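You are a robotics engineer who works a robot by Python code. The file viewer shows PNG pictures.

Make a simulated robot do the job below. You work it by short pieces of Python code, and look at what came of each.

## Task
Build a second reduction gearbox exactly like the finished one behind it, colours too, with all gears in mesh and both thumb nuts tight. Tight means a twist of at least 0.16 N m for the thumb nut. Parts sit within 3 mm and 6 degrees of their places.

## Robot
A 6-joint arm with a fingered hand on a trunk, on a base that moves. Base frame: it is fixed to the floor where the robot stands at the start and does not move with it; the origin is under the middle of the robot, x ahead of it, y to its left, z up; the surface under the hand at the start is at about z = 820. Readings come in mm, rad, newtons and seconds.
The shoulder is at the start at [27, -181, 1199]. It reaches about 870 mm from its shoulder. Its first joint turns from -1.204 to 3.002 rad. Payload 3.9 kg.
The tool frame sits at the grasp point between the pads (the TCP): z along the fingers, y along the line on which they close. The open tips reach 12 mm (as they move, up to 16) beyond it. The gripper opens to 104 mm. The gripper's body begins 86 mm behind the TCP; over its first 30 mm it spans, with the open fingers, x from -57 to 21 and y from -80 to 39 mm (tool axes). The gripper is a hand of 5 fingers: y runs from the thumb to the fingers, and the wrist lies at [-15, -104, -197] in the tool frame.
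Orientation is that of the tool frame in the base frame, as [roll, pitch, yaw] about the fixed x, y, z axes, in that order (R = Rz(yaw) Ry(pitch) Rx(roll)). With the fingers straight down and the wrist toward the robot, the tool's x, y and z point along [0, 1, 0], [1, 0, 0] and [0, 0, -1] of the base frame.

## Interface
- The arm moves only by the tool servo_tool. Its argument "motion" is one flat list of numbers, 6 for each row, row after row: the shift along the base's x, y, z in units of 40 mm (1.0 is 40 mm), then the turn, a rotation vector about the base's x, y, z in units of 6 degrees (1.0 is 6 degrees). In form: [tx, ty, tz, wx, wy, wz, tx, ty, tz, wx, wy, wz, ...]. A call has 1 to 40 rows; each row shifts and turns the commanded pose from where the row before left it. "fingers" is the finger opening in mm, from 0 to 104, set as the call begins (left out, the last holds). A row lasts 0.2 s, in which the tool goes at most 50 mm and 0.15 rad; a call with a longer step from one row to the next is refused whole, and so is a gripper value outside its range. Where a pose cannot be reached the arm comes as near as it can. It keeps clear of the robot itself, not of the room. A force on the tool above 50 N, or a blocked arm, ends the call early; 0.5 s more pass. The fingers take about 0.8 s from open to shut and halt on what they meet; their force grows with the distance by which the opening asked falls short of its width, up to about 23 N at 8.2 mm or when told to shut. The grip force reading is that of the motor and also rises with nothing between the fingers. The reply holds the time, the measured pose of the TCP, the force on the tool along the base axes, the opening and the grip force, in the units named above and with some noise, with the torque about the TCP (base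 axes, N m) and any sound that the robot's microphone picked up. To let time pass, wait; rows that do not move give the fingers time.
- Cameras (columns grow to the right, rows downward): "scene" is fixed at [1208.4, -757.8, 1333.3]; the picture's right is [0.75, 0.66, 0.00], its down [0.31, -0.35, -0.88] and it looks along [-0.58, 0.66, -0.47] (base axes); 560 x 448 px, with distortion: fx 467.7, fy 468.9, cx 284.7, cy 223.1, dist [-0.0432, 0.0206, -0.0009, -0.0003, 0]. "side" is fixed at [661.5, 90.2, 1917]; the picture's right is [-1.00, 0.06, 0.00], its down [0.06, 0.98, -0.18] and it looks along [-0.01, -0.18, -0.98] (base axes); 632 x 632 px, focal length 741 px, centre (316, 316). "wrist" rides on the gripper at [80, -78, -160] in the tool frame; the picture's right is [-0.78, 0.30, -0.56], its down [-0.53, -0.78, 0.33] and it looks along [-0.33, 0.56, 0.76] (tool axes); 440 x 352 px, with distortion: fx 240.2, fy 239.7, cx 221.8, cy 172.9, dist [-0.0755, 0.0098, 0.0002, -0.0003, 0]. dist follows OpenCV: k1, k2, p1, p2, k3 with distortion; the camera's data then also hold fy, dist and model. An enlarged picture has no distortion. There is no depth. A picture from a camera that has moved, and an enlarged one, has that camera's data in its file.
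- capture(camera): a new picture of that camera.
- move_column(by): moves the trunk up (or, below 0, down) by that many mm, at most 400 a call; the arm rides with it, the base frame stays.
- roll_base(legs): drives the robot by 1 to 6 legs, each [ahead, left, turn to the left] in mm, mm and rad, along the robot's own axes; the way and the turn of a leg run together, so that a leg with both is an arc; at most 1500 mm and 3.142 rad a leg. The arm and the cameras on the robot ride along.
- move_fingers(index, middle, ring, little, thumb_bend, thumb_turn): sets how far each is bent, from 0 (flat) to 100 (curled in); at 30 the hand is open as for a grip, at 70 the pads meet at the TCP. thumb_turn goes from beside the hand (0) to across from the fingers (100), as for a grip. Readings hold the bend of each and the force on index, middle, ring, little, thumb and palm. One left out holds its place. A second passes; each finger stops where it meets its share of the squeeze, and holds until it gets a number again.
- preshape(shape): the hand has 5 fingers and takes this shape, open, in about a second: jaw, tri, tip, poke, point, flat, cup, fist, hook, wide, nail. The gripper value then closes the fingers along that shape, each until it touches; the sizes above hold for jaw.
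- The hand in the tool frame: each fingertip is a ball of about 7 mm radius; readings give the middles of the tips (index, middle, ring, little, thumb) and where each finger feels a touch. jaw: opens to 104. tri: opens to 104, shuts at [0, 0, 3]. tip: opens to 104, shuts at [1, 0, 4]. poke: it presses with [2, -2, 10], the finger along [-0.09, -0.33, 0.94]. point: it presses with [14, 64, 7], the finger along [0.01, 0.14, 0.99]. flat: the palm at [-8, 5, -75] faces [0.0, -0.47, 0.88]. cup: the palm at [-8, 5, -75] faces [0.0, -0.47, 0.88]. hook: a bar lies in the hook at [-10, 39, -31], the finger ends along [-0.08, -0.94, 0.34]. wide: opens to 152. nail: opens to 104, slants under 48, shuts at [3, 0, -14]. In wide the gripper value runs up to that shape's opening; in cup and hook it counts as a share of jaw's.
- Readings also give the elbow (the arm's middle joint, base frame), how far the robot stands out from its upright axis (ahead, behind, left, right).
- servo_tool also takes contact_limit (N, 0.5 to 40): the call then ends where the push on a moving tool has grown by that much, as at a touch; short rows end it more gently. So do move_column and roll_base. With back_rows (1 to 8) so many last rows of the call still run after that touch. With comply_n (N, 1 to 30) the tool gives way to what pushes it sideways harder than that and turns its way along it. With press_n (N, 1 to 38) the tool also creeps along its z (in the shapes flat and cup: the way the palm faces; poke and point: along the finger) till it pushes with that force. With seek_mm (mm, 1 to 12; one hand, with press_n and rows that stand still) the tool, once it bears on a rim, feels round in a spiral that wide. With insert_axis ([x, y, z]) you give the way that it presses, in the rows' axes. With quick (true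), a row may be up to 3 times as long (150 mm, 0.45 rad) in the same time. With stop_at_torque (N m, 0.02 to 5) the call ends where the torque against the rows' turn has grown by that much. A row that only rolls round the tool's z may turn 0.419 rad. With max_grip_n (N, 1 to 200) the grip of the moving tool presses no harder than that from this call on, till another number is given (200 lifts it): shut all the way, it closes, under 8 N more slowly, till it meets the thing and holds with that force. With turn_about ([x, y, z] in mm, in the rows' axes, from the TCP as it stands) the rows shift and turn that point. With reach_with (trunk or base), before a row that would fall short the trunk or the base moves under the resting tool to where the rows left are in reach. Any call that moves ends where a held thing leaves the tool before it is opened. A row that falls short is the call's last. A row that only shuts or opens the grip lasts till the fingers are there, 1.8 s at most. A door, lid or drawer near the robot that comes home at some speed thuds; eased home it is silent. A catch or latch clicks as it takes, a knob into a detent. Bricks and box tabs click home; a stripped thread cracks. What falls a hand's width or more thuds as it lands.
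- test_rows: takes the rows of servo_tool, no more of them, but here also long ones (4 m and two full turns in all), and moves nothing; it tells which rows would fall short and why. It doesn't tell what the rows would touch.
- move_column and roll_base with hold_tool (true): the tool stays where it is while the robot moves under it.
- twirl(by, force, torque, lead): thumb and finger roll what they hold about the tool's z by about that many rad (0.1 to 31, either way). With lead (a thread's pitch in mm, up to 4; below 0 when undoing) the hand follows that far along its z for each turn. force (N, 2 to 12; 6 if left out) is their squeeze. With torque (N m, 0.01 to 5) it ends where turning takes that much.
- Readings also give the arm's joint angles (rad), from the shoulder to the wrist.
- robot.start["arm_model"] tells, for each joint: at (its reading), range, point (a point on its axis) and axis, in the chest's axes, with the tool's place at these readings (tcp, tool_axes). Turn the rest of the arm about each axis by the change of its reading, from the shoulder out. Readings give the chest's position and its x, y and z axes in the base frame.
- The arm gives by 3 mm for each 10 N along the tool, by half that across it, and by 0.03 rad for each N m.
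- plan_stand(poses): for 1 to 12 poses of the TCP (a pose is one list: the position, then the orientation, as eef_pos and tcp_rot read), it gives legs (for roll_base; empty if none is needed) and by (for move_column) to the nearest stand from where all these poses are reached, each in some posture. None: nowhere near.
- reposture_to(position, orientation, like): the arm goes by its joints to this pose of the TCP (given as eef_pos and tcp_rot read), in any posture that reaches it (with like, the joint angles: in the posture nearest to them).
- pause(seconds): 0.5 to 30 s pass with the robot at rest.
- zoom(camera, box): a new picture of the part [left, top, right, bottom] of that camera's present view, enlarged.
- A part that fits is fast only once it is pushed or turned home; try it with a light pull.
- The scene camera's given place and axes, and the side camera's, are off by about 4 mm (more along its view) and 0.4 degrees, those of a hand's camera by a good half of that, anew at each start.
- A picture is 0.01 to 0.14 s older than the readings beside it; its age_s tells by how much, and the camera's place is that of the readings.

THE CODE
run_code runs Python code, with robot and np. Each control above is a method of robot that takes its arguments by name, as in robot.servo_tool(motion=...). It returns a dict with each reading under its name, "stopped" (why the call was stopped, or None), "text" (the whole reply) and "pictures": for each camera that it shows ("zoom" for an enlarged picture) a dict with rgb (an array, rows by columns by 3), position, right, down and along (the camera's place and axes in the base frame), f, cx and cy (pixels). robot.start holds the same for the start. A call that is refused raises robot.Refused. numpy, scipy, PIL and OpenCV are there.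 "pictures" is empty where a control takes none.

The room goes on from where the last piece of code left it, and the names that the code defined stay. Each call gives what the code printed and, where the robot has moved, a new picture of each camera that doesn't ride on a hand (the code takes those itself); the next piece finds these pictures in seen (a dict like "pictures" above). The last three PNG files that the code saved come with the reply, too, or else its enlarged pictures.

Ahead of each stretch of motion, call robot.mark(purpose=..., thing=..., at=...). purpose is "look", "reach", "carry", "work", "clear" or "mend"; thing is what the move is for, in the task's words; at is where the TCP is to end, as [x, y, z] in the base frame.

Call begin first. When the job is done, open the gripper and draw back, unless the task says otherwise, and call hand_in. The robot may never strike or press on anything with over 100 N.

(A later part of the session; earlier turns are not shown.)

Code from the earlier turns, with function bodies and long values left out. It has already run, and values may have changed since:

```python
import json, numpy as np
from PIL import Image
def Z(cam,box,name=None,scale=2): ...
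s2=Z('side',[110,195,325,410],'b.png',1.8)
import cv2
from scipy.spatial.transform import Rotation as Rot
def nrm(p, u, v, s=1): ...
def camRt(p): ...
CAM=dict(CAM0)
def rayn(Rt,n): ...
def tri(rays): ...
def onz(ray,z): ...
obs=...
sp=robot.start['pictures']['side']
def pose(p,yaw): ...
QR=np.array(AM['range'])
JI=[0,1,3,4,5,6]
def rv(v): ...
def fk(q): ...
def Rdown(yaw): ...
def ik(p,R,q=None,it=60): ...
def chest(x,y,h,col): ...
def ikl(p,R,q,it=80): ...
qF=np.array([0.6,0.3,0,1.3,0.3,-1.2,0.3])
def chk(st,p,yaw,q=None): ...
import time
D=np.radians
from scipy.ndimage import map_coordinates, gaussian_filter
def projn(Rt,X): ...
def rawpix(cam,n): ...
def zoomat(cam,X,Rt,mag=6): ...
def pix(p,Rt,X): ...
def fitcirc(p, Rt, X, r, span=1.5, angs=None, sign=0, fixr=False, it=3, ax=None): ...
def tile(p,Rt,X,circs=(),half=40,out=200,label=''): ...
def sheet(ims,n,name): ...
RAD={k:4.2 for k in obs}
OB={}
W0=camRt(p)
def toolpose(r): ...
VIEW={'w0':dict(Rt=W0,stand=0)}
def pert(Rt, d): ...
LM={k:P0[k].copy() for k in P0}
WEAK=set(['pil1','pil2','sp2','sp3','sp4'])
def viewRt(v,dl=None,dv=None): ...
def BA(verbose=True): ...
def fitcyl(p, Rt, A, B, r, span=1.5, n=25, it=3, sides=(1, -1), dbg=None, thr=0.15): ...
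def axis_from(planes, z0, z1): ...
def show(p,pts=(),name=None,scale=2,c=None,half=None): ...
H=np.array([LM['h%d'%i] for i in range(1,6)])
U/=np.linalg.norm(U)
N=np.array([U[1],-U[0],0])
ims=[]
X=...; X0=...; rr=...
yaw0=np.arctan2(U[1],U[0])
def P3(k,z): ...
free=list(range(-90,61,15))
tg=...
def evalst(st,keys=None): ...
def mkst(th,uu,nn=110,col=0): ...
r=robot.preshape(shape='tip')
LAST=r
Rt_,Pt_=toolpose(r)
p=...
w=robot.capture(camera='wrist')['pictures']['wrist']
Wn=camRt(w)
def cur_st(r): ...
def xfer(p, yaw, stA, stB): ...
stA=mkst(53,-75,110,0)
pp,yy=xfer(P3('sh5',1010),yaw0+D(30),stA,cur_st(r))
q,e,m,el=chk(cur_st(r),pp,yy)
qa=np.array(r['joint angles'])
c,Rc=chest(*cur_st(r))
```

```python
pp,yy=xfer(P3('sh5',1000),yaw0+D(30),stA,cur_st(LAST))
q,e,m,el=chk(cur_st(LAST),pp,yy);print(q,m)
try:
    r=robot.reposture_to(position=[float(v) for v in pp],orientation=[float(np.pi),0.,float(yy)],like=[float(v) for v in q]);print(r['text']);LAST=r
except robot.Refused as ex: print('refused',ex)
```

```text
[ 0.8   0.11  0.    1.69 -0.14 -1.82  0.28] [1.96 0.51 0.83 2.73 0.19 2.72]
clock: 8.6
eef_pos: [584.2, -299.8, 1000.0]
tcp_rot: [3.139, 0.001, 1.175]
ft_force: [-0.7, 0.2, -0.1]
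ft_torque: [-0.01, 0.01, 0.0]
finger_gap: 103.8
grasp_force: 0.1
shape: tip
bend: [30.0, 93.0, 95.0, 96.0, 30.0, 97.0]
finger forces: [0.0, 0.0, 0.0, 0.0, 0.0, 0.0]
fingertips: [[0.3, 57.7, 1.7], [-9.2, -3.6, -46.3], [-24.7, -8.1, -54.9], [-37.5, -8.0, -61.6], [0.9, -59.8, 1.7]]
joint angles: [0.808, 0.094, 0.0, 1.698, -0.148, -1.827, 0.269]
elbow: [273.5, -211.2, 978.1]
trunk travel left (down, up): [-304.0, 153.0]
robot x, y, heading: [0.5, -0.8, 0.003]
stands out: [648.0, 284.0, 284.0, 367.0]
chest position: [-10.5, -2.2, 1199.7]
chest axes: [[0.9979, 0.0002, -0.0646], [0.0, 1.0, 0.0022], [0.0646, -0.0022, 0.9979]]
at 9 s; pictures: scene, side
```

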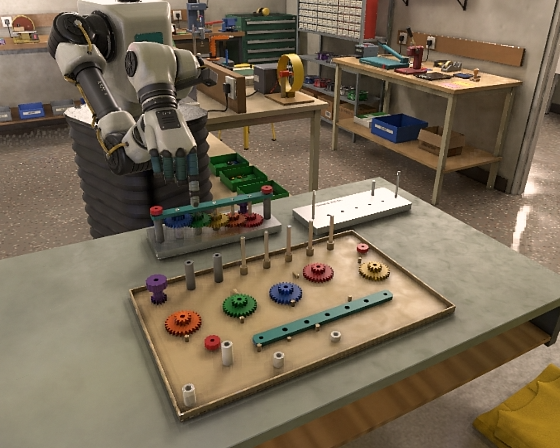

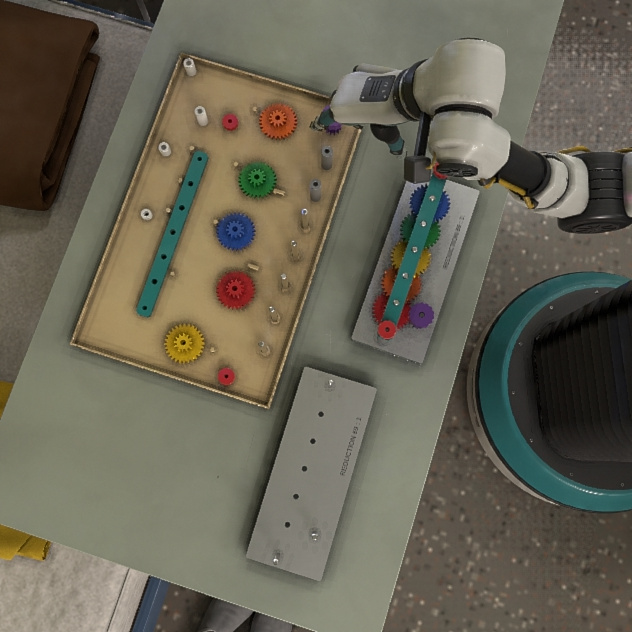

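```python
def coarse(p,Rt,X,r,rng=4.0,step=0.33,angs=None):
    img=gaussian_filter(p['rgb'].astype(float),(1.0,1.0,0))
    g=np.arange(-rng,rng+1e-6,step);O=np.stack(np.meshgrid(g,g),-1).reshape(-1,2)
    a=np.radians(np.arange(0,360,12) if angs is None else angs);d=np.c_[np.cos(a),np.sin(a),0*a]
    C=np.array(X)+np.c_[O,0*O[:,0]]
    def smp(rr):
        uv=pix(p,Rt,(C[:,None,:]+rr*d[None]).reshape(-1,3))
        return np.stack([map_coordinates(img[...,c],[uv[:,1],uv[:,0]],order=1,mode='nearest') for c in range(3)],-1).reshape(len(C),len(a),3)
    s=np.sqrt(np.linalg.norm(smp(r+0.45)-smp(r-0.45),axis=2)).mean(1)
    return C[s.argmax()]
def wristRt():
    p=robot.capture(camera='wrist')['pictures']['wrist'];return camRt(p),p
def inview(Rt,X,mg=12):
    Y=Rt[0]@(X-Rt[1])
    if Y[2]<30 or np.hypot(Y[0],Y[1])/Y[2]>1.25: return False
    u=rawpix('wrist',Y[:2]/Y[2]);return mg<u[0]<440-mg and mg<u[1]<352-mg
def wrist_view(name,keys,rng=3.0,png='a.png',tol=0.22):
    Wn,p=wristRt();VIEW[name]=dict(Rt=Wn);Rt=viewRt(name);ims=[];ok=[]
    for k in keys:
        if not inview(Rt,LM[k]): continue
        p=zoomat('wrist',LM[k],Rt)
        Xc=coarse(p,Rt,LM[k],RAD[k],rng)
        X,r,e=fitcirc(p,Rt,Xc,RAD[k],span=0.8)
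        dist=np.linalg.norm(X-Rt[1])
        good=abs(r-RAD[k])<tol and e<0.03+dist/5000
        if good: OB[k,name]=projn(Rt,X)[0];ok.append((k,np.round((X-LM[k])[:2],2).tolist()))
        ims.append(tile(p,Rt,X,[(X,r)],half=1440*8/dist,out=150,label='%s%s %.2f %.2f'%('' if good else 'X ',k,r,e)))
    if png and ims: sheet(ims,7,png)
    return ok
GOOD=['h1','h2','h3','h4','h5','mn1','mn2','nut1','nut2','yellow','red','blue','green','orange','purple']+['br%d'%i for i in range(7)]
print(wrist_view('w1',GOOD))
keys=BA()
print(LM['h1'],LM['h5'],LM['sh5'],LM['br0'])
```

```text
[('nut1', [-0.79, -1.83]), ('red', [-1.16, -1.7]), ('blue', [-1.03, -1.79]), ('green', [-0.94, -1.77]), ('orange', [-0.83, -1.93]), ('purple', [-0.93, -1.79]), ('br0', [-0.65, -1.8]), ('br1', [-0.85, -1.65]), ('br2', [-0.86, -1.68]), ('br3', [-0.94, -1.66]), ('br4', [-0.98, -1.68]), ('br5', [-1.09, -1.58]), ('br6', [-1.13, -1.6])]
cost 15.3 {'scene': array([-4.24,  1.01, -0.08,  4.8 , 12.15,  0.74]), 'side': array([ 2.61,  2.29,  1.63, -2.45, -2.64,  2.55]), 'wrist': array([ 1.26,  1.25,  3.04, -3.96,  1.51, -1.82])}
w0 12 rms px 0.13 worst blue 0.33 [ 0.3   0.28  0.1   0.1   0.52 -0.52]
w1 13 rms px 0.09 worst blue 0.27 [-0.26 -0.24 -0.07 -0.31 -0.43  0.41]
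scene 36 rms px 0.13 worst pin 0.65 
side 36 rms px 0.10 worst sp4 0.44 
[652.14  46.19 840.86] [709.19 196.92 840.83] [728.88 -52.05 904.62] [ 813.46 -355.53  832.68]
at 9 s; pictures: a.png
```

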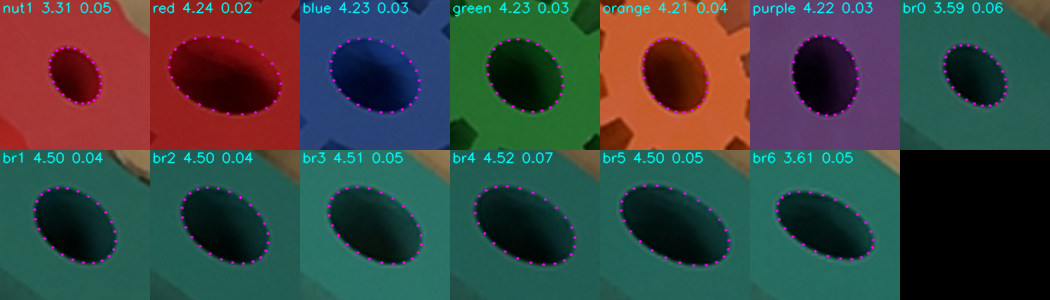

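```python
def rows_to(p0,R0_,p1,R1,n):
    dp=(np.array(p1)-p0)/n/40;dw=cv2.Rodrigues(R1@R0_.T)[0].ravel()/n/D(6)
    return [float(v) for v in np.r_[dp,dw]]*n
def test_at(st,p,yaw):
    pp,yy=xfer(p,yaw,st,cur_st(LAST));Rc,Pc=toolpose(LAST)
    return robot.test_rows(motion=rows_to(Pc,Rc,pp,Rdown(yy),10))
stA=mkst(53,-75,110,0)
o=evalst(stA)
for k,(p,ys) in tg.items():
    t=test_at(stA,p,yaw0+D(o[k][1]));print(k,o[k],t['text'][:260].replace('\n',' | '))
```

```text
h5lo (0.11, 45, 1, 1018, 350) every row is in reach | fingertips at the last pose, as now bent (base frame): [[756.0, -88.0, 855.0], [693.0, -88.0, 904.0], [687.0, -104.0, 912.0], [685.0, -115.0, 919.0], [639.0, -71.0, 855.0]]
h5hi (0.09, 45, 1, 1045, 354) every row is in reach | fingertips at the last pose, as now bent (base frame): [[756.0, -88.0, 947.0], [693.0, -88.0, 996.0], [687.0, -104.0, 1004.0], [685.0, -115.0, 1011.0], [639.0, -71.0, 947.0]]
st2 (0.18, 75, 1, 1092, 394) every row is in reach | fingertips at the last pose, as now bent (base frame): [[785.0, -33.0, 922.0], [731.0, -65.0, 971.0], [733.0, -81.0, 979.0], [738.0, -92.0, 986.0], [676.0, -77.0, 922.0]]
st2hi (0.17, 75, 1, 1113, 397) every row is in reach | fingertips at the last pose, as now bent (base frame): [[785.0, -33.0, 982.0], [731.0, -65.0, 1031.0], [733.0, -81.0, 1039.0], [738.0, -92.0, 1046.0], [676.0, -77.0, 982.0]]
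st1 (0.26, 45, 1, 915, 331) every row is in reach | fingertips at the last pose, as now bent (base frame): [[594.0, -211.0, 897.0], [531.0, -211.0, 946.0], [525.0, -227.0, 954.0], [523.0, -238.0, 961.0], [477.0, -194.0, 897.0]]
h1 (0.2, 45, 1, 925, 323) every row is in reach | fingertips at the last pose, as now bent (base frame): [[627.0, -186.0, 877.0], [564.0, -186.0, 926.0], [558.0, -202.0, 934.0], [556.0, -213.0, 941.0], [510.0, -169.0, 877.0]]
pin (0.12, 75, 1, 1007, 349) every row is in reach | fingertips at the last pose, as now bent (base frame): [[727.0, -27.0, 877.0], [673.0, -59.0, 926.0], [675.0, -75.0, 934.0], [680.0, -86.0, 941.0], [618.0, -71.0, 877.0]]
h3 (0.04, 0, 1, 1005, 322) would fall short: row 9, 10 (row 9: the arm would meet the robot's body; short by 21.0 mm and 0.052 rad; another posture of the arm reaches the last pose; with reach_with the robot looks for a place from which the rows are in reach) | fingertips at the last pose
sp3 (0.74, 0, 2, 1040, 539) every row is in reach | fingertips at the last pose, as now bent (base frame): [[455.0, -783.0, 842.0], [411.0, -739.0, 891.0], [396.0, -746.0, 899.0], [386.0, -753.0, 906.0], [384.0, -689.0, 842.0]]
sp2 (0.59, 0, 2, 1010, 542) every row is in reach | fingertips at the last pose, as now bent (base frame): [[562.0, -694.0, 835.0], [518.0, -650.0, 884.0], [503.0, -657.0, 892.0], [493.0, -664.0, 899.0], [491.0, -600.0, 835.0]]
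sp1 (0.36, 15, 2, 1034, 543) every row is in reach | fingertips at the last pose, as now bent (base frame): [[654.0, -615.0, 832.0], [600.0, -584.0, 881.0], [587.0, -594.0, 889.0], [579.0, -603.0, 896.0], [561.0, -542.0, 832.0]]
br (0.65, 0, 2, 988, 510) every row is in reach | fingertips at the last pose, as now bent (base frame): [[626.0, -577.0, 829.0], [582.0, -533.0, 878.0], [567.0, -540.0, 886.0], [557.0, -547.0, 893.0], [555.0, -483.0, 829.0]]
yel (0.61, 30, 1, 997, 478) every row is in reach | fingertips at the last pose, as now bent (base frame): [[726.0, -402.0, 839.0], [665.0, -387.0, 888.0], [655.0, -400.0, 896.0], [651.0, -411.0, 903.0], [617.0, -356.0, 839.0]]
sh1 (0.07, 0, 4, 942, 473) every row is in reach | fingertips at the last pose, as now bent (base frame): [[458.0, -467.0, 937.0], [414.0, -423.0, 986.0], [399.0, -430.0, 994.0], [389.0, -437.0, 1001.0], [387.0, -373.0, 937.0]]
sh3 (0.22, 30, 2, 930, 461) every row is in reach | fingertips at the last pose, as now bent (base frame): [[556.0, -384.0, 937.0], [495.0, -369.0, 986.0], [485.0, -382.0, 994.0], [481.0, -393.0, 1001.0], [447.0, -338.0, 937.0]]
orange (0.37, -30, 2, 1069, 508) every row is in reach | fingertips at the last pose, as now bent (base frame): [[365.0, -642.0, 839.0], [349.0, -582.0, 888.0], [332.0, -580.0, 896.0], [321.0, -582.0, 903.0], [351.0, -525.0, 839.0]]
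green (0.42, 0, 2, 977, 484) every row is in reach | fingertips at the last pose, as now bent (base frame): [[474.0, -571.0, 839.0], [430.0, -527.0, 888.0], [415.0, -534.0, 896.0], [405.0, -541.0, 903.0], [403.0, -477.0, 839.0]]
purple (-0.19, -75, 4, 1030, 503) would fall short: row 5, 6, 7, 8, 9, 10 (row 5: joint 5 at its end (1 is at the shoulder); short by 37.0 mm and 0.175 rad; another posture of the arm reaches the last pose; with reach_with the robot looks for a place from which the rows are in reach) | fingertip
pil1 (0.01, -30, 2, 1048, 497) every row is in reach | fingertips at the last pose, as now bent (base frame): [[345.0, -541.0, 877.0], [329.0, -481.0, 926.0], [312.0, -479.0, 934.0], [301.0, -481.0, 941.0], [331.0, -424.0, 877.0]]
pil2 (0.09, -15, 2, 950, 456) every row is in reach | fingertips at the last pose, as now bent (base frame): [[403.0, -506.0, 877.0], [372.0, -452.0, 926.0], [355.0, -454.0, 934.0], [344.0, -458.0, 941.0], [359.0, -396.0, 877.0]]
at 9 s; pictures: scene, side
```

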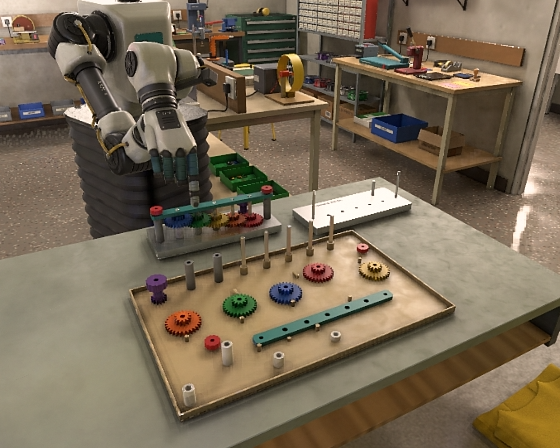

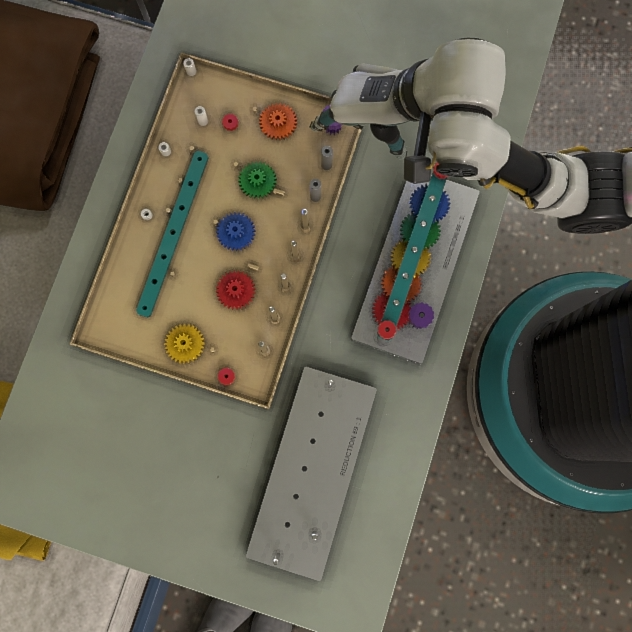

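```python
um=LM['mn2']-LM['mn1'];um/=np.linalg.norm(um);nm_=np.array([um[1],-um[0],0])
OBST=np.array([LM['mn1']+um*s+nm_*t for s in np.linspace(-12,258,19) for t in(-12,12)]+[LM['mn1']+um*203-nm_*58-[0,0,32]]+[LM['mn1']+um*s-nm_*30-[0,0,30] for s in np.linspace(40,200,5)])
def segd(P,a,b):
    t=np.clip((P-a)@(b-a)/((b-a)@(b-a)),0,1);return np.linalg.norm(P-a-t[:,None]*(b-a),axis=1).min()
def chk2(st,p,yaw,q=None,R=None):
    c,Rc=chest(*st)
    q,e,pts=ikl(Rc.T@(np.array(p)-c),Rc.T@(Rdown(yaw) if R is None else R),qF if q is None else q)
    m=np.minimum(q-QR[:,0],QR[:,1]-q)[JI]
    W=pts@Rc.T+c;_,_,_,axs=fk(q);w5=W[3]+(Rc@axs[3])*206
    cl=min(segd(OBST,W[1],W[2])-50,segd(OBST,W[2],W[3])-58,segd(OBST,W[3],w5)-48,np.hypot(max(410-W[2]@N,0),W[2][2]-820)-60)
    return q,e,m,cl,W
tg={'h5lo':(P3('h5',858),[45]),'h5hi':(P3('h5',950),[45]),'st2':(P3('st2',925),[45,60,75]),'st2hi':(P3('st2',985),[45,60,75]),'st1':(P3('st1',890),[30,45]),'h1':(P3('h1',880),[45]),'h3lo':(P3('h3',870),[45]),'pin':(P3('pin',880),[60,75]),
'sp3':(P3('sp3',845),[-15,0]),'sp2':(P3('sp2',838),[0]),'sp1':(P3('sp1',835),[0,15]),'br':(P3('br3',832),[0]),'red':(P3('red',842),[0,15,30]),'blue':(P3('blue',842),[0,15]),'sh1':(P3('sh1',895),[-15,0,15]),'sh1hi':(P3('sh1',945),[-15,0,15]),'sh3':(P3('sh3',895),[0,15,30]),'sh5':(P3('sh5',895),[15,30,45]),'orange':(P3('orange',842),[-30,-15]),'green':(P3('green',842),[-15,0]),
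'purple':(P3('purple',870),[-60,-45,-30]),'purplehi':(P3('purple',920),[-60,-45,-30]),'pil1':(P3('pil1',880),[-45,-30,-15]),'pil1hi':(P3('pil1',930),[-45,-30,-15]),'pil2':(P3('pil2',880),[-30,-15,0])}
def evalst(st,keys=None):
    out={}
    for k,(p,ys) in tg.items():
        if keys and k not in keys: continue
        best=(-9,None)
        for y in ys:
            q,e,m,cl,W=chk2(st,p,yaw0+D(y));m[2]=min(QR[3,1]-q[3],q[3]-0.35)
            s=min(m.min(),(cl-10)/150) if e<1 else -1-e/1000
            if s>best[0]: best=(round(float(s),2),y,int(m.argmin()),int(cl))
        out[k]=best
    return out
t=time.time()
for th in (48,52):
  for nn in (60,80,100):
    for uu in (-70,-40):
      for col in (0,50):
        o=evalst(mkst(th,uu,nn,col));print(th,nn,uu,col,'clear',min(v[3] for v in o.values() if v[0]>-1),{k:v for k,v in o.items() if v[0]<0.08})
print(time.time()-t)
```

```text
48 60 -70 0 clear -14 {'st2': (-1.02, 60, 2, 201), 'st2hi': (-1.01, 45, 2, 215), 'sp3': (-1.02, -15, 2, 111), 'sp2': (-1.03, 0, 2, 70), 'sp1': (-1.05, 15, 2, 77), 'br': (-1.0, 0, 2, 87), 'red': (-0.06, 0, 1, 1), 'blue': (-0.16, 15, 4, -14), 'sh1': (0.04, 15, 4, 15), 'green': (-0.09, 0, 4, -2), 'purplehi': (0.02, -45, 4, 101)}
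48 60 -70 50 clear 13 {'h5lo': (-1.0, 45, 2, 171), 'st2': (-1.02, 45, 2, 219), 'st2hi': (-1.01, 45, 2, 253), 'sp3': (-1.04, 0, 2, 140), 'sp2': (-1.05, 0, 2, 93), 'sp1': (-1.06, 15, 2, 95), 'br': (-1.03, 0, 2, 75), 'blue': (0.02, 15, 1, 13), 'green': (0.04, 0, 4, 16)}
48 60 -40 0 clear -15 {'sp3': (-1.02, -15, 2, 107), 'sp2': (-1.02, 0, 2, 116), 'sp1': (-1.04, 15, 2, 79), 'red': (-0.11, 0, 4, -6), 'blue': (-0.17, 15, 4, -15), 'green': (-0.01, 0, 4, 8), 'purplehi': (-0.07, -60, 4, 103)}
48 60 -40 50 clear 11 {'st2': (0.01, 60, 2, 196), 'sp3': (-1.05, 0, 2, 137), 'sp2': (-1.04, 0, 2, 86), 'sp1': (-1.06, 15, 2, 96), 'br': (-1.02, 0, 2, 74), 'red': (0.07, 0, 1, 20), 'blue': (0.01, 15, 4, 11)}
48 80 -70 0 clear -22 {'h5hi': (0.07, 45, 1, 161), 'st2': (-1.0, 45, 2, 197), 'st2hi': (-0.09, 60, 2, 217), 'sp2': (-0.04, 0, 2, 93), 'sp1': (-1.03, 15, 2, 81), 'red': (-0.13, 0, 1, -8), 'blue': (-0.22, 15, 4, -22), 'sh1': (-0.0, 15, 4, 9), 'green': (-0.06, 0, 4, 1), 'purplehi': (0.06, -45, 4, 114)}
48 80 -70 50 clear 4 {'h5lo': (0.03, 45, 2, 152), 'st2': (-1.01, 60, 2, 212), 'st2hi': (-1.0, 45, 2, 244), 'sp3': (-1.01, 0, 2, 151), 'sp2': (-1.03, 0, 2, 93), 'sp1': (-1.04, 15, 2, 96), 'br': (-0.23, 0, 2, 96), 'red': (0.05, 0, 1, 18), 'blue': (-0.04, 15, 4, 4), 'green': (0.04, 0, 4, 15)}
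48 80 -40 0 clear -22 {'sp1': (-1.02, 15, 2, 83), 'red': (-0.17, 0, 4, -15), 'blue': (-0.21, 15, 4, -22), 'sh3': (0.04, 0, 4, 16), 'green': (0.03, 0, 4, 13), 'purple': (-0.02, -60, 4, 60)}
48 80 -40 50 clear 4 {'sp3': (-1.02, 0, 2, 146), 'sp2': (-1.02, 0, 2, 133), 'sp1': (-1.03, 15, 2, 97), 'red': (0.01, 0, 1, 11), 'blue': (-0.04, 15, 4, 4), 'purplehi': (-0.02, -60, 4, 109)}
48 100 -70 0 clear -30 {'h5lo': (0.05, 45, 1, 123), 'h5hi': (0.03, 45, 1, 154), 'st2': (0.07, 60, 1, 167), 'h3lo': (0.07, 45, 1, 98), 'pin': (0.06, 75, 1, 123), 'sp1': (-0.17, 15, 2, 105), 'br': (0.07, 0, 2, 21), 'red': (-0.18, 0, 1, -17), 'blue': (-0.27, 15, 4, -30), 'sh1': (-0.04, 15, 4, 3), 'sh1hi': (0.05, 15, 4, 17), 'sh3': (0.06, 0, 4, 19), 'green': (-0.04, 0, 4, 3), 'purple': (0.06, -45, 4, 60), 'purplehi': (-0.25, -60, 4, 80), 'pil1hi': (-0.08, -30, 4, 50)}
48 100 -70 50 clear -2 {'h5lo': (0.07, 45, 1, 141), 'h5hi': (0.04, 45, 1, 171), 'st2': (-1.0, 45, 2, 208), 'st2hi': (0.07, 60, 1, 213), 'pin': (0.07, 75, 1, 140), 'sp1': (-1.02, 15, 2, 99), 'red': (-0.01, 0, 1, 9), 'blue': (-0.08, 15, 4, -2), 'green': (0.05, 0, 4, 17), 'purplehi': (0.06, -45, 4, 109)}
48 100 -40 0 clear -28 {'h5lo': (0.06, 45, 1, 122), 'h5hi': (0.04, 45, 1, 150), 'pin': (0.07, 75, 1, 121), 'br': (0.01, 0, 2, 11), 'red': (-0.23, 0, 4, -23), 'blue': (-0.26, 15, 4, -28), 'sh3': (0.01, 0, 4, 11), 'green': (0.05, 0, 4, 18), 'purple': (-0.01, -60, 4, 70), 'purplehi': (-1.02, -60, 4, 63), 'pil1hi': (-0.2, -45, 4, 44)}
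48 100 -40 50 clear 0 {'h5lo': (0.07, 45, 1, 135), 'h5hi': (0.04, 45, 1, 165), 'sp1': (-1.01, 15, 2, 101), 'red': (-0.05, 0, 1, 2), 'blue': (-0.07, 15, 4, 0), 'purplehi': (-0.01, -60, 4, 119)}
52 60 -70 0 clear -13 {'st2': (-1.0, 45, 2, 194), 'st2hi': (0.02, 60, 2, 210), 'sp3': (-1.01, -15, 2, 104), 'sp2': (-1.02, 0, 2, 116), 'sp1': (-1.04, 15, 2, 79), 'red': (-0.12, 0, 4, -8), 'blue': (-0.16, 15, 4, -13), 'sh3': (0.05, 0, 4, 17), 'green': (0.06, 0, 4, 19), 'purple': (-0.0, -60, 4, 65)}
52 60 -70 50 clear 12 {'st2': (-1.01, 45, 2, 218), 'st2hi': (-0.17, 60, 2, 242), 'sp3': (-1.03, 0, 2, 120), 'sp2': (-1.04, 0, 2, 129), 'sp1': (-1.06, 15, 2, 95), 'br': (-1.02, 0, 2, 73), 'red': (0.07, 0, 1, 19), 'blue': (0.02, 15, 4, 12), 'purplehi': (-0.0, -60, 4, 114)}
52 60 -40 0 clear -14 {'sp3': (-1.01, -15, 2, 102), 'sp2': (-1.02, 0, 2, 125), 'sp1': (-1.03, 15, 2, 78), 'red': (-0.17, 30, 4, -14), 'blue': (-0.13, 15, 4, -9), 'sh3': (0.01, 0, 4, 11), 'purple': (-1.02, -60, 4, 13), 'purplehi': (-1.06, -60, 4, 182), 'pil1': (0.06, -45, 4, 62), 'pil1hi': (-1.0, -45, 4, 110)}
52 60 -40 50 clear 13 {'sp3': (-1.04, -15, 2, 108), 'sp2': (-1.04, 0, 2, 131), 'sp1': (-1.05, 15, 2, 96), 'br': (-0.03, 0, 2, 81), 'red': (0.02, 0, 1, 13), 'blue': (0.03, 15, 4, 14), 'purplehi': (-1.02, -60, 4, 62), 'pil1hi': (0.06, -45, 4, 111)}
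52 80 -70 0 clear -20 {'sp1': (-1.02, 15, 2, 84), 'red': (-0.19, 0, 4, -17), 'blue': (-0.2, 15, 4, -20), 'sh3': (0.01, 0, 4, 11), 'purple': (0.01, -60, 4, 75), 'purplehi': (-1.02, -60, 4, 64), 'pil1hi': (-0.18, -45, 4, 58)}
52 80 -70 50 clear 6 {'st2': (-0.1, 60, 2, 197), 'sp2': (-1.02, 0, 2, 137), 'sp1': (-1.03, 15, 2, 97), 'red': (-0.0, 0, 1, 9), 'blue': (-0.03, 15, 4, 6), 'purplehi': (0.01, -60, 4, 124)}
52 80 -40 0 clear -22 {'sp1': (-1.0, 0, 2, 101), 'br': (0.06, 0, 2, 18), 'red': (-0.22, 30, 4, -22), 'blue': (-0.16, 15, 4, -13), 'sh3': (-0.04, 0, 4, 4), 'purple': (-1.04, -60, 4, 142), 'purplehi': (-1.08, -60, 4, 181), 'pil1': (0.06, -45, 4, 70), 'pil1hi': (-1.02, -45, 4, 187)}
52 80 -40 50 clear 4 {'sp3': (-0.04, 0, 2, 133), 'sp2': (-0.11, 0, 2, 121), 'sp1': (-1.02, 15, 2, 99), 'red': (-0.04, 30, 4, 4), 'blue': (0.0, 15, 4, 10), 'purplehi': (-1.04, -60, 4, 191), 'pil1hi': (0.06, -45, 4, 120)}
52 100 -70 0 clear -26 {'br': (0.02, 0, 2, 12), 'red': (-0.24, 0, 4, -26), 'blue': (-0.23, 15, 4, -24), 'sh3': (-0.02, 0, 4, 6), 'purplehi': (-1.04, -60, 4, 64), 'pil1hi': (-0.22, -45, 4, 61)}
52 100 -70 50 clear 1 {'sp1': (-1.01, 15, 2, 106), 'red': (-0.06, 0, 1, 1), 'blue': (-0.06, 15, 4, 1)}
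52 100 -40 0 clear -30 {'br': (-0.03, 0, 2, 5), 'red': (-0.27, 30, 4, -30), 'blue': (-0.18, 15, 4, -16), 'sh3': (-0.07, 0, 4, 0), 'sh5': (0.06, 15, 4, 18), 'orange': (-1.02, -30, 4, 137), 'purple': (-1.05, -60, 5, 13), 'purplehi': (-1.08, -60, 4, 173), 'pil1': (0.07, -45, 4, 81), 'pil1hi': (-1.04, -45, 4, 183)}
52 100 -40 50 clear -2 {'sp1': (0.04, 15, 2, 105), 'red': (-0.08, 30, 4, -2), 'blue': (-0.03, 15, 4, 6), 'purplehi': (-1.05, -60, 5, 63), 'pil1hi': (0.07, -45, 4, 131)}
12.261804342269897
at 9 s; pictures: none, as the robot has not moved
```

```python
def armpts(r):
    c=np.array(r['chest position']);Rc=np.array(r['chest axes']).T
    P,R_,pts,axs=fk(np.array(r['joint angles']));return pts@Rc.T+c,axs@Rc.T,Rc@P+c
W,A,Pm=armpts(LAST);print(W,A,Pm,LAST['elbow'])
w5=W[3]+A[3]*206
for cam,box,nm in(('scene',[55,30,235,200],'a.png'),('side',[400,30,632,262],'b.png')):
    p=robot.zoom(camera=cam,box=box)['pictures']['zoom'];im=cv2.resize(p['rgb'],None,fx=1.8,fy=1.8,interpolation=cv2.INTER_CUBIC)
    for X,rr in[(W[1],50),(W[2],50),(W[3],50),((W[3]+w5)/2,50),(w5,50),(W[4],50)]:
        u=pix(p,CAM[cam],X)[0]*1.8;dist=(CAM[cam][0]@(X-CAM[cam][1]))[2];cv2.circle(im,(int(u[0]),int(u[1])),int(1.8*rr*p['f']/dist),(255,0,255),1);cv2.circle(im,(int(u[0]),int(u[1])),3,(255,0,255),-1)
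    Image.fromarray(im).save(nm)
```

```text
[[  28.31 -110.   1198.35]
 [  28.32 -179.7  1198.4 ]
 [ 273.46 -210.96  976.27]
 [ 358.72 -212.51 1031.34]
 [ 480.61 -269.79 1199.05]
 [ 511.19 -282.73 1155.26]] [[ 0.   -1.    0.  ]
 [-0.74 -0.   -0.68]
 [-0.06 -1.    0.07]
 [ 0.64  0.01  0.76]
 [-0.18 -0.97  0.16]
 [ 0.56 -0.23 -0.8 ]] [ 583.15 -297.   1002.14] [273.5, -211.2, 978.1]
at 9 s; pictures: a.png, b.png
```

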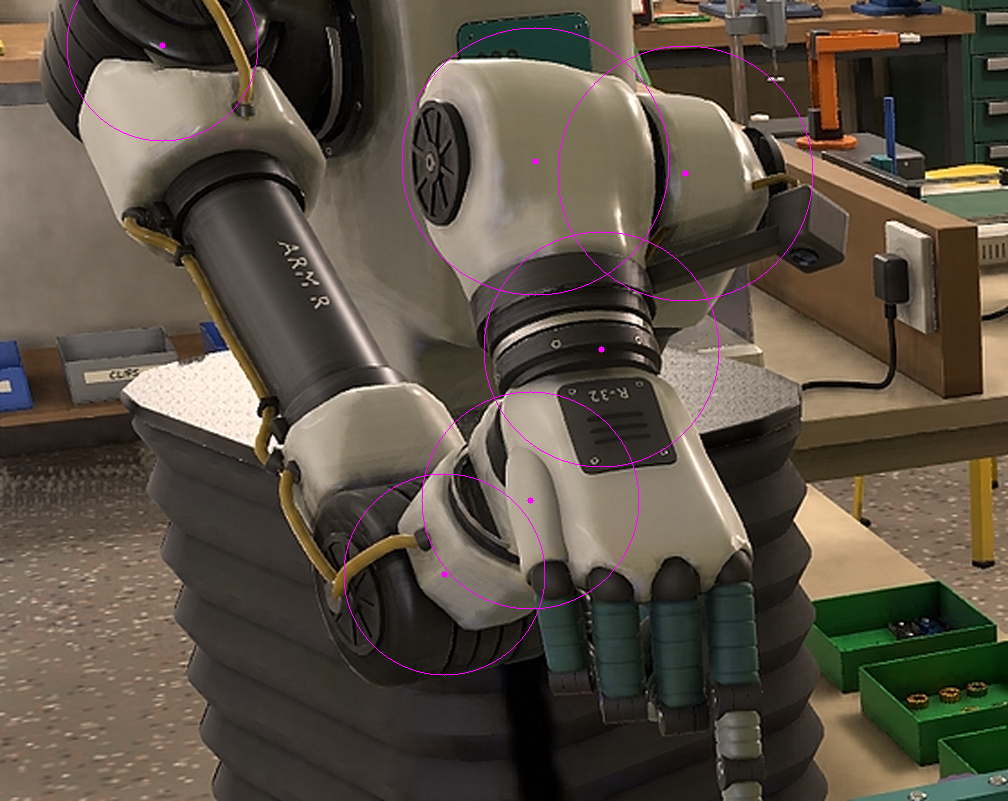

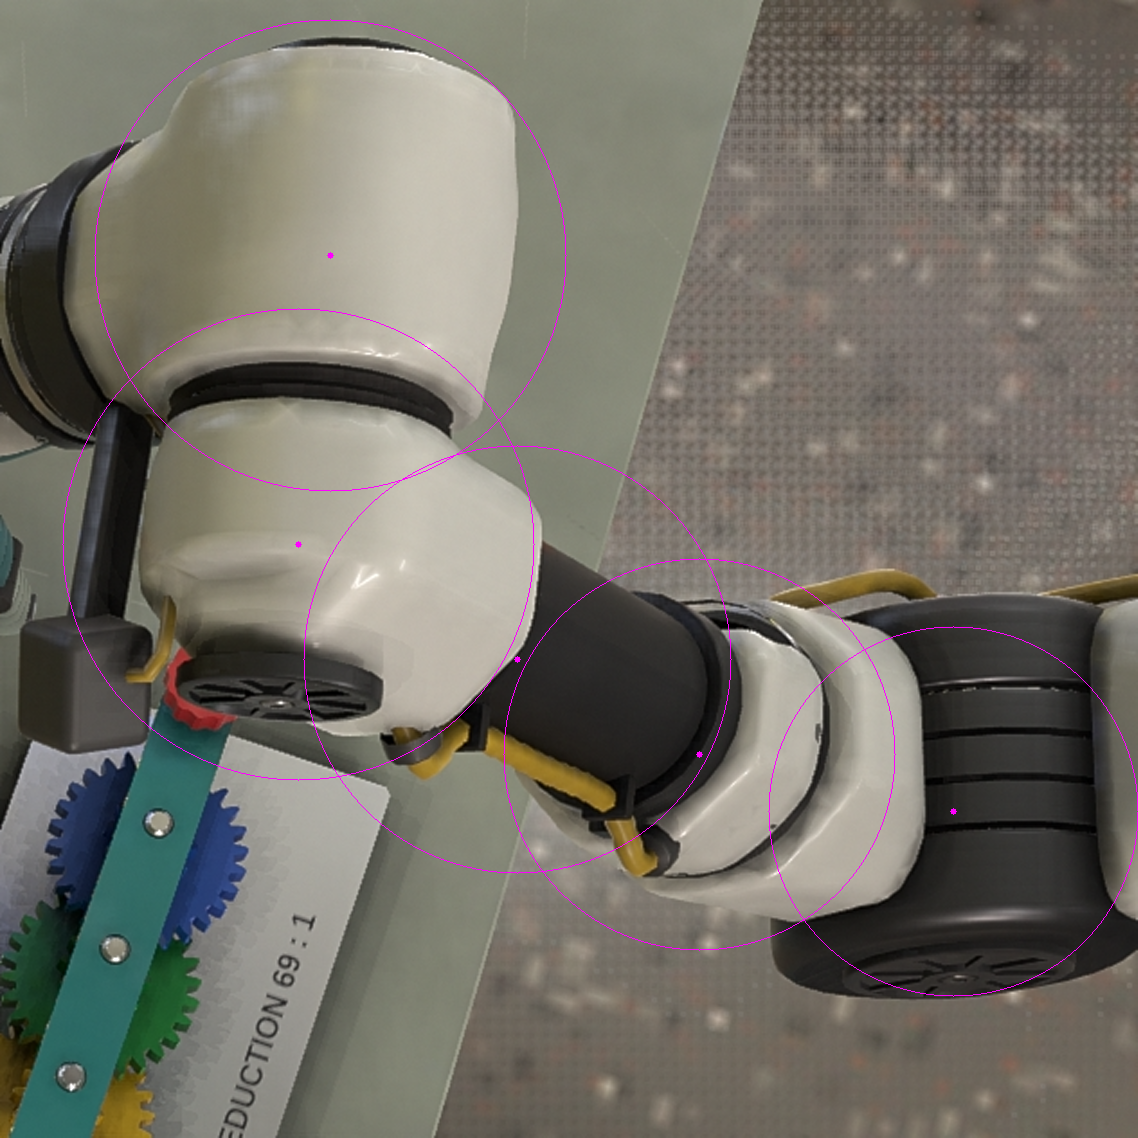

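```python
tg['sh2']=(P3('sh2',895),[-15,0,15,30]);tg['sh4']=(P3('sh4',895),[0,15,30,45]);tg['sp4']=(P3('sp4',855),[-15,0]);tg['yel']=(P3('yellow',842),[0,15,30]);tg['sh3']=(P3('sh3',895),[-15,0,15,30,45])
K1=['h5lo','h5hi','h1','h3lo','sp1','sp2','sp3','sp4','sh1','sh1hi','sh2','sh3','sh4','sh5']
K2=['h5lo','h5hi','h1','h3lo','red','blue','green','orange','yel','purple','purplehi','pil1','pil1hi','pil2','pin','st1','st2','st2hi']
t=time.time()
for th in (50,53):
  for nn in (95,110):
    for uu in (-90,-65,-40):
      print(th,nn,uu)
      for K,cols in((K1,(0,30)),(K2,(100,130))):
       for col in cols:
        o=evalst(mkst(th,uu,nn,col),K);print('    ',col,'clear',min(v[3] for v in o.values() if v[0]>-1),{k:v for k,v in o.items() if v[0]<0.08})
print(time.time()-t)
```

```text
50 95 -90
     0 clear 4 {'h5hi': (0.07, 45, 1, 158), 'sp1': (-1.01, 15, 2, 84), 'sh1': (-0.04, 15, 4, 4), 'sh1hi': (0.05, 15, 4, 18), 'sh2': (-0.0, -15, 4, 9)}
     30 clear 20 {'h5lo': (0.07, 45, 2, 139), 'h5hi': (0.07, 45, 1, 168), 'sp1': (-1.02, 15, 2, 92), 'sh1': (0.07, 15, 4, 20)}
     100 clear 29 {'h5lo': (-1.02, 45, 2, 178), 'st2': (-1.03, 60, 2, 226), 'st2hi': (-1.02, 60, 2, 259), 'yel': (-1.02, 15, 2, 66)}
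     130 clear 48 {'h5lo': (-1.03, 45, 2, 183), 'h5hi': (0.02, 45, 2, 218), 'st2': (-1.04, 60, 2, 237), 'st2hi': (-1.02, 45, 2, 265), 'pin': (-0.13, 60, 2, 192), 'yel': (-1.03, 30, 2, 88)}
50 95 -65
     0 clear 3 {'h5hi': (0.07, 45, 1, 151), 'sp1': (-0.02, 15, 2, 93), 'sh3': (0.05, -15, 4, 17), 'sh2': (-0.04, -15, 4, 3)}
     30 clear 18 {'sp1': (-1.01, 15, 2, 94), 'sh2': (0.05, -15, 4, 18)}
     100 clear 28 {'h5lo': (0.0, 45, 2, 162), 'st2': (-1.01, 60, 2, 219), 'yel': (-1.0, 30, 2, 122)}
     130 clear 47 {'h5lo': (-1.01, 45, 2, 185), 'st2': (-1.02, 60, 2, 236), 'st2hi': (-0.06, 60, 2, 250), 'yel': (-1.02, 30, 2, 89)}
50 95 -40
     0 clear 11 {'sh3': (0.01, -15, 4, 11), 'sh2': (0.04, 30, 2, 15), 'sh4': (0.07, 0, 4, 19)}
     30 clear 25 {'sp1': (-0.13, 15, 2, 115)}
     100 clear 29 {}
     130 clear 47 {'st2': (0.06, 60, 2, 208), 'yel': (-1.0, 30, 2, 130)}
50 110 -90
     0 clear 0 {'h5lo': (0.06, 45, 1, 120), 'h5hi': (0.04, 45, 1, 152), 'h3lo': (0.07, 45, 1, 93), 'sh1': (-0.07, 15, 4, 0), 'sh1hi': (0.02, 15, 4, 12), 'sh3': (0.07, -15, 4, 20), 'sh2': (-0.03, -15, 4, 6)}
     30 clear 15 {'h5lo': (0.07, 45, 1, 131), 'h5hi': (0.05, 45, 1, 162), 'sp1': (-1.0, 15, 2, 123), 'sh1': (0.04, 15, 4, 15), 'sh2': (0.07, -15, 4, 19)}
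     100 clear 24 {'h5lo': (-1.01, 45, 2, 148), 'h5hi': (0.06, 45, 1, 191), 'st2': (-1.02, 60, 2, 223), 'st2hi': (-1.01, 60, 2, 258), 'yel': (-1.01, 30, 2, 88)}
     130 clear 43 {'h5lo': (-1.02, 45, 2, 180), 'st2': (-1.03, 45, 2, 230), 'st2hi': (-1.01, 60, 2, 266), 'pin': (0.07, 60, 2, 184), 'yel': (-1.02, 30, 2, 88)}
50 110 -65
     0 clear 0 {'h5lo': (0.06, 45, 1, 117), 'h5hi': (0.04, 45, 1, 147), 'sh3': (0.03, -15, 4, 14), 'sh2': (-0.06, -15, 4, 0)}
     30 clear 14 {'h5lo': (0.07, 45, 1, 125), 'h5hi': (0.05, 45, 1, 156), 'sh2': (0.03, -15, 4, 14)}
     100 clear 23 {'h5hi': (0.07, 45, 1, 181), 'st2': (-0.11, 60, 2, 208)}
     130 clear 42 {'h5lo': (-0.27, 45, 2, 170), 'st2': (-1.01, 60, 2, 233), 'yel': (-1.01, 30, 2, 134)}
50 110 -40
     0 clear 8 {'h5lo': (0.07, 45, 1, 118), 'h5hi': (0.05, 45, 1, 142), 'sh3': (-0.01, -15, 4, 8), 'sh2': (0.02, 30, 2, 13), 'sh4': (0.05, 0, 4, 17)}
     30 clear 22 {'h5hi': (0.05, 45, 1, 153)}
     100 clear 25 {'h5hi': (0.07, 45, 1, 176)}
     130 clear 42 {}
53 95 -90
     0 clear 0 {'sp1': (-0.06, 15, 2, 98), 'sh3': (0.03, -15, 4, 14), 'sh2': (-0.07, -15, 4, 0)}
     30 clear 14 {'sp1': (-1.01, 15, 2, 94), 'sh2': (0.03, -15, 4, 14)}
     100 clear 29 {'h5lo': (-1.01, 45, 2, 177), 'st2': (-1.02, 60, 2, 225), 'st2hi': (-1.01, 60, 2, 230), 'yel': (-1.01, 30, 2, 85)}
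     130 clear 47 {'h5lo': (-1.02, 45, 2, 184), 'st2': (-1.03, 60, 2, 236), 'st2hi': (-1.01, 45, 2, 267), 'yel': (-1.03, 30, 2, 88)}
53 95 -65
     0 clear 8 {'sh3': (-0.01, -15, 4, 8), 'sh2': (0.06, 30, 2, 19), 'sh4': (0.04, 0, 4, 16)}
     30 clear 22 {'sp1': (-0.13, 15, 2, 115)}
     100 clear 30 {'st2': (-0.0, 60, 2, 201)}
     130 clear 47 {'h5lo': (-0.11, 45, 2, 169), 'st2': (-1.01, 45, 2, 233), 'yel': (-1.01, 30, 2, 91)}
53 95 -40
     0 clear 10 {'sh3': (0.01, 45, 2, 12), 'sh5': (0.04, 15, 4, 16), 'sh4': (0.0, 0, 4, 10)}
     30 clear 22 {}
     100 clear 28 {'purplehi': (-1.01, -60, 4, 121)}
     130 clear 47 {}
53 110 -90
     0 clear -3 {'sh3': (0.01, -15, 4, 11), 'sh2': (-0.09, -15, 4, -3), 'sh4': (0.06, 0, 4, 19)}
     30 clear 11 {'sh2': (0.01, -15, 4, 11)}
     100 clear 24 {'h5lo': (-0.24, 45, 2, 164), 'st2': (-1.01, 45, 2, 218), 'st2hi': (-0.02, 60, 2, 233), 'yel': (0.05, 30, 2, 99)}
     130 clear 42 {'h5lo': (-1.01, 45, 2, 180), 'st2': (-1.02, 45, 2, 230), 'st2hi': (-1.01, 60, 2, 239), 'yel': (-1.01, 30, 2, 88)}
53 110 -65
     0 clear 4 {'sh1hi': (0.07, 0, 4, 26), 'sh3': (-0.03, -15, 4, 4), 'sh5': (0.06, 15, 4, 19), 'sh2': (0.05, 30, 2, 17), 'sh4': (0.02, 0, 4, 13)}
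     30 clear 18 {'sh3': (0.06, -15, 4, 18)}
     100 clear 25 {}
     130 clear 43 {'h5lo': (0.06, 45, 2, 162), 'st2': (-0.1, 60, 2, 215), 'yel': (0.06, 30, 2, 105)}
53 110 -40
     0 clear 7 {'sh3': (0.0, 45, 2, 10), 'sh5': (0.02, 15, 4, 13), 'sh4': (-0.02, 0, 4, 7)}
     30 clear 19 {'sh3': (0.07, 45, 2, 19), 'sh4': (0.07, 0, 4, 20)}
     100 clear 24 {'purplehi': (-1.03, -60, 5, 69)}
     130 clear 42 {}
13.923835039138794
at 9 s; pictures: none, as the robot has not moved
```

```python
def leg_to(st,r):
    x,y,h=r['robot x, y, heading'];d=(rv([0,0,-h])@np.array([st[0]-x,st[1]-y,0]))[:2];ph=st[2]-h
    M=np.eye(2) if abs(ph)<1e-4 else np.array([[np.sin(ph),-(1-np.cos(ph))],[1-np.cos(ph),np.sin(ph)]])/ph
    a=np.linalg.solve(M,d);return [float(a[0]),float(a[1]),float(ph)]
for uv in [(565,0),(385,632),(475,316)]:
    X=onz(rayn(CAM['side'],nrm(sp,*uv)),821);print(X@N,X@U)
stA=mkst(52,-42,105,35)
r=robot.move_column(by=35);LAST=r
print(r['stopped'],r['chest position'],r['chest axes'],r['eef_pos'])
lg=leg_to(stA,r);print(stA,lg)
r=robot.roll_base(legs=[lg]);print(r['text']);LAST=r
```

```text
409.1859931764313 -479.96649976620597
421.91300151194093 534.038872908506
416.02575284299195 64.98113182648287
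None [-17.8, -3.6, 1234.7] [[0.9992, 0.0001, -0.0405], [0.0, 1.0, 0.0024], [0.0405, -0.0024, 0.9992]] [585.1, -301.4, 1034.4]
(np.float64(83.55699612024057), np.float64(-76.20517304856739), np.float64(0.5486642802855779), 35) [60.12406530734274, -96.36625779283976, 0.5456642802855779]
clock: 12.3
eef_pos: [738.9, -22.4, 1034.9]
tcp_rot: [3.139, 0.001, 1.736]
ft_force: [0.5, 0.8, 0.1]
ft_torque: [0.0, 0.01, 0.02]
finger_gap: 103.8
grasp_force: 0.0
shape: tip
bend: [30.0, 93.0, 95.0, 96.0, 30.0, 97.0]
finger forces: [0.0, 0.1, 0.0, 0.1, 0.0, 0.0]
fingertips: [[0.3, 57.7, 1.7], [-9.2, -3.6, -46.3], [-24.7, -8.1, -54.9], [-37.5, -8.0, -61.6], [0.9, -59.8, 1.7]]
joint angles: [0.796, 0.091, 0.0, 1.67, -0.15, -1.81, 0.271]
elbow: [424.7, -114.3, 1013.2]
trunk travel left (down, up): [-339.0, 119.0]
robot x, y, heading: [85.9, -76.2, 0.558]
stands out: [648.0, 319.0, 293.0, 367.0]
chest position: [71.0, -88.8, 1235.0]
chest axes: [[0.8468, 0.5304, -0.0401], [-0.5308, 0.8475, 0.0023], [0.0352, 0.0194, 0.9992]]
at 12 s; pictures: scene, side
```

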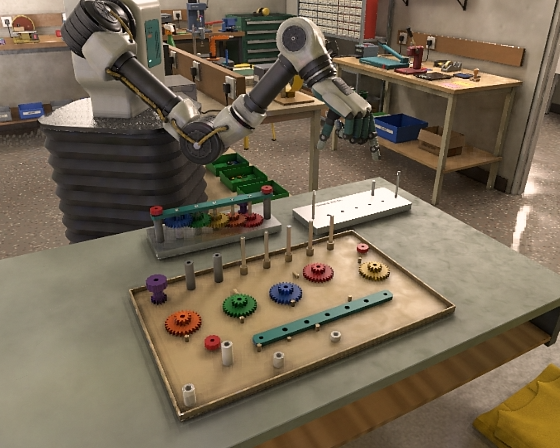

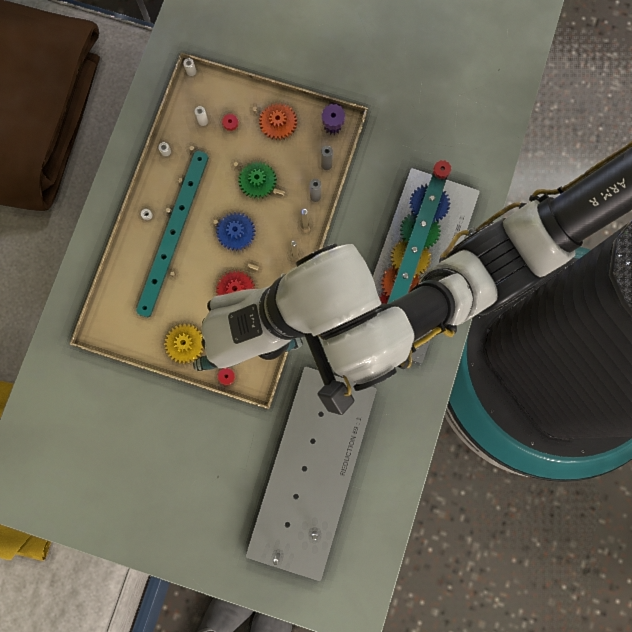

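```python
PAIRS=[(toolpose(robot.start),W0),((Rt_,Pt_),Wn)]
def note_pair(r):
    Wn,p=wristRt();PAIRS.append((toolpose(r),Wn));return Wn,p
def mount():
    Rs=Rot.from_matrix([W[0]@T[0] for T,W in PAIRS]);ps=np.array([T[0].T@(W[1]-T[1]) for T,W in PAIRS])
    return Rs.mean().as_matrix(),ps.mean(0),ps.std(0),np.array((Rs*Rs.mean().inv()).as_rotvec()).std(0)*1000
Wn,p=note_pair(LAST);print(mount())
Image.fromarray(p['rgb']).resize((880,704),Image.LANCZOS).save('b.png')
print(wrist_view('w2',GOOD,rng=4))
keys=BA()
print(LM['h1'],LM['h5'],LM['sh5'],LM['br0'])
```

```text
(array([[-0.78,  0.3 , -0.56],
       [-0.53, -0.78,  0.33],
       [-0.33,  0.55,  0.76]]), array([  81.14,  -77.58, -160.27]), array([0.67, 0.34, 0.41]), array([0.5 , 0.19, 0.84]))
[('h1', [-0.13, -0.41]), ('h2', [-0.02, -0.21]), ('h3', [0.01, -0.03]), ('nut2', [0.2, -0.41]), ('yellow', [0.35, -0.44]), ('blue', [0.35, -0.9]), ('br0', [0.48, -1.04]), ('br1', [0.47, -1.15]), ('br2', [0.3, -1.07]), ('br6', [0.5, -0.52])]
cost 20.1 {'scene': array([-4.61,  0.55, -0.35,  4.33, 12.62,  0.58]), 'side': array([ 2.95,  2.12,  1.61, -2.38, -3.26,  3.  ]), 'wrist': array([ 1.2 ,  1.27,  3.29, -3.59,  2.14, -1.23])}
w0 12 rms px 0.12 worst blue 0.33 [ 0.39  0.25  0.03  0.05  0.49 -0.69]
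w1 13 rms px 0.11 worst blue 0.31 [-0.11 -0.31 -0.28 -0.19 -0.49  0.41]
w2 10 rms px 0.18 worst br2 0.53 [-0.23  0.09  0.29 -0.06  0.12  0.2 ]
scene 36 rms px 0.13 worst pin 0.65 
side 36 rms px 0.12 worst h1 0.54 
[652.49  45.86 841.08] [709.61 196.62 841.04] [729.18 -52.32 904.86] [ 813.71 -355.78  833.02]
at 12 s; pictures: b.png, a.png
```

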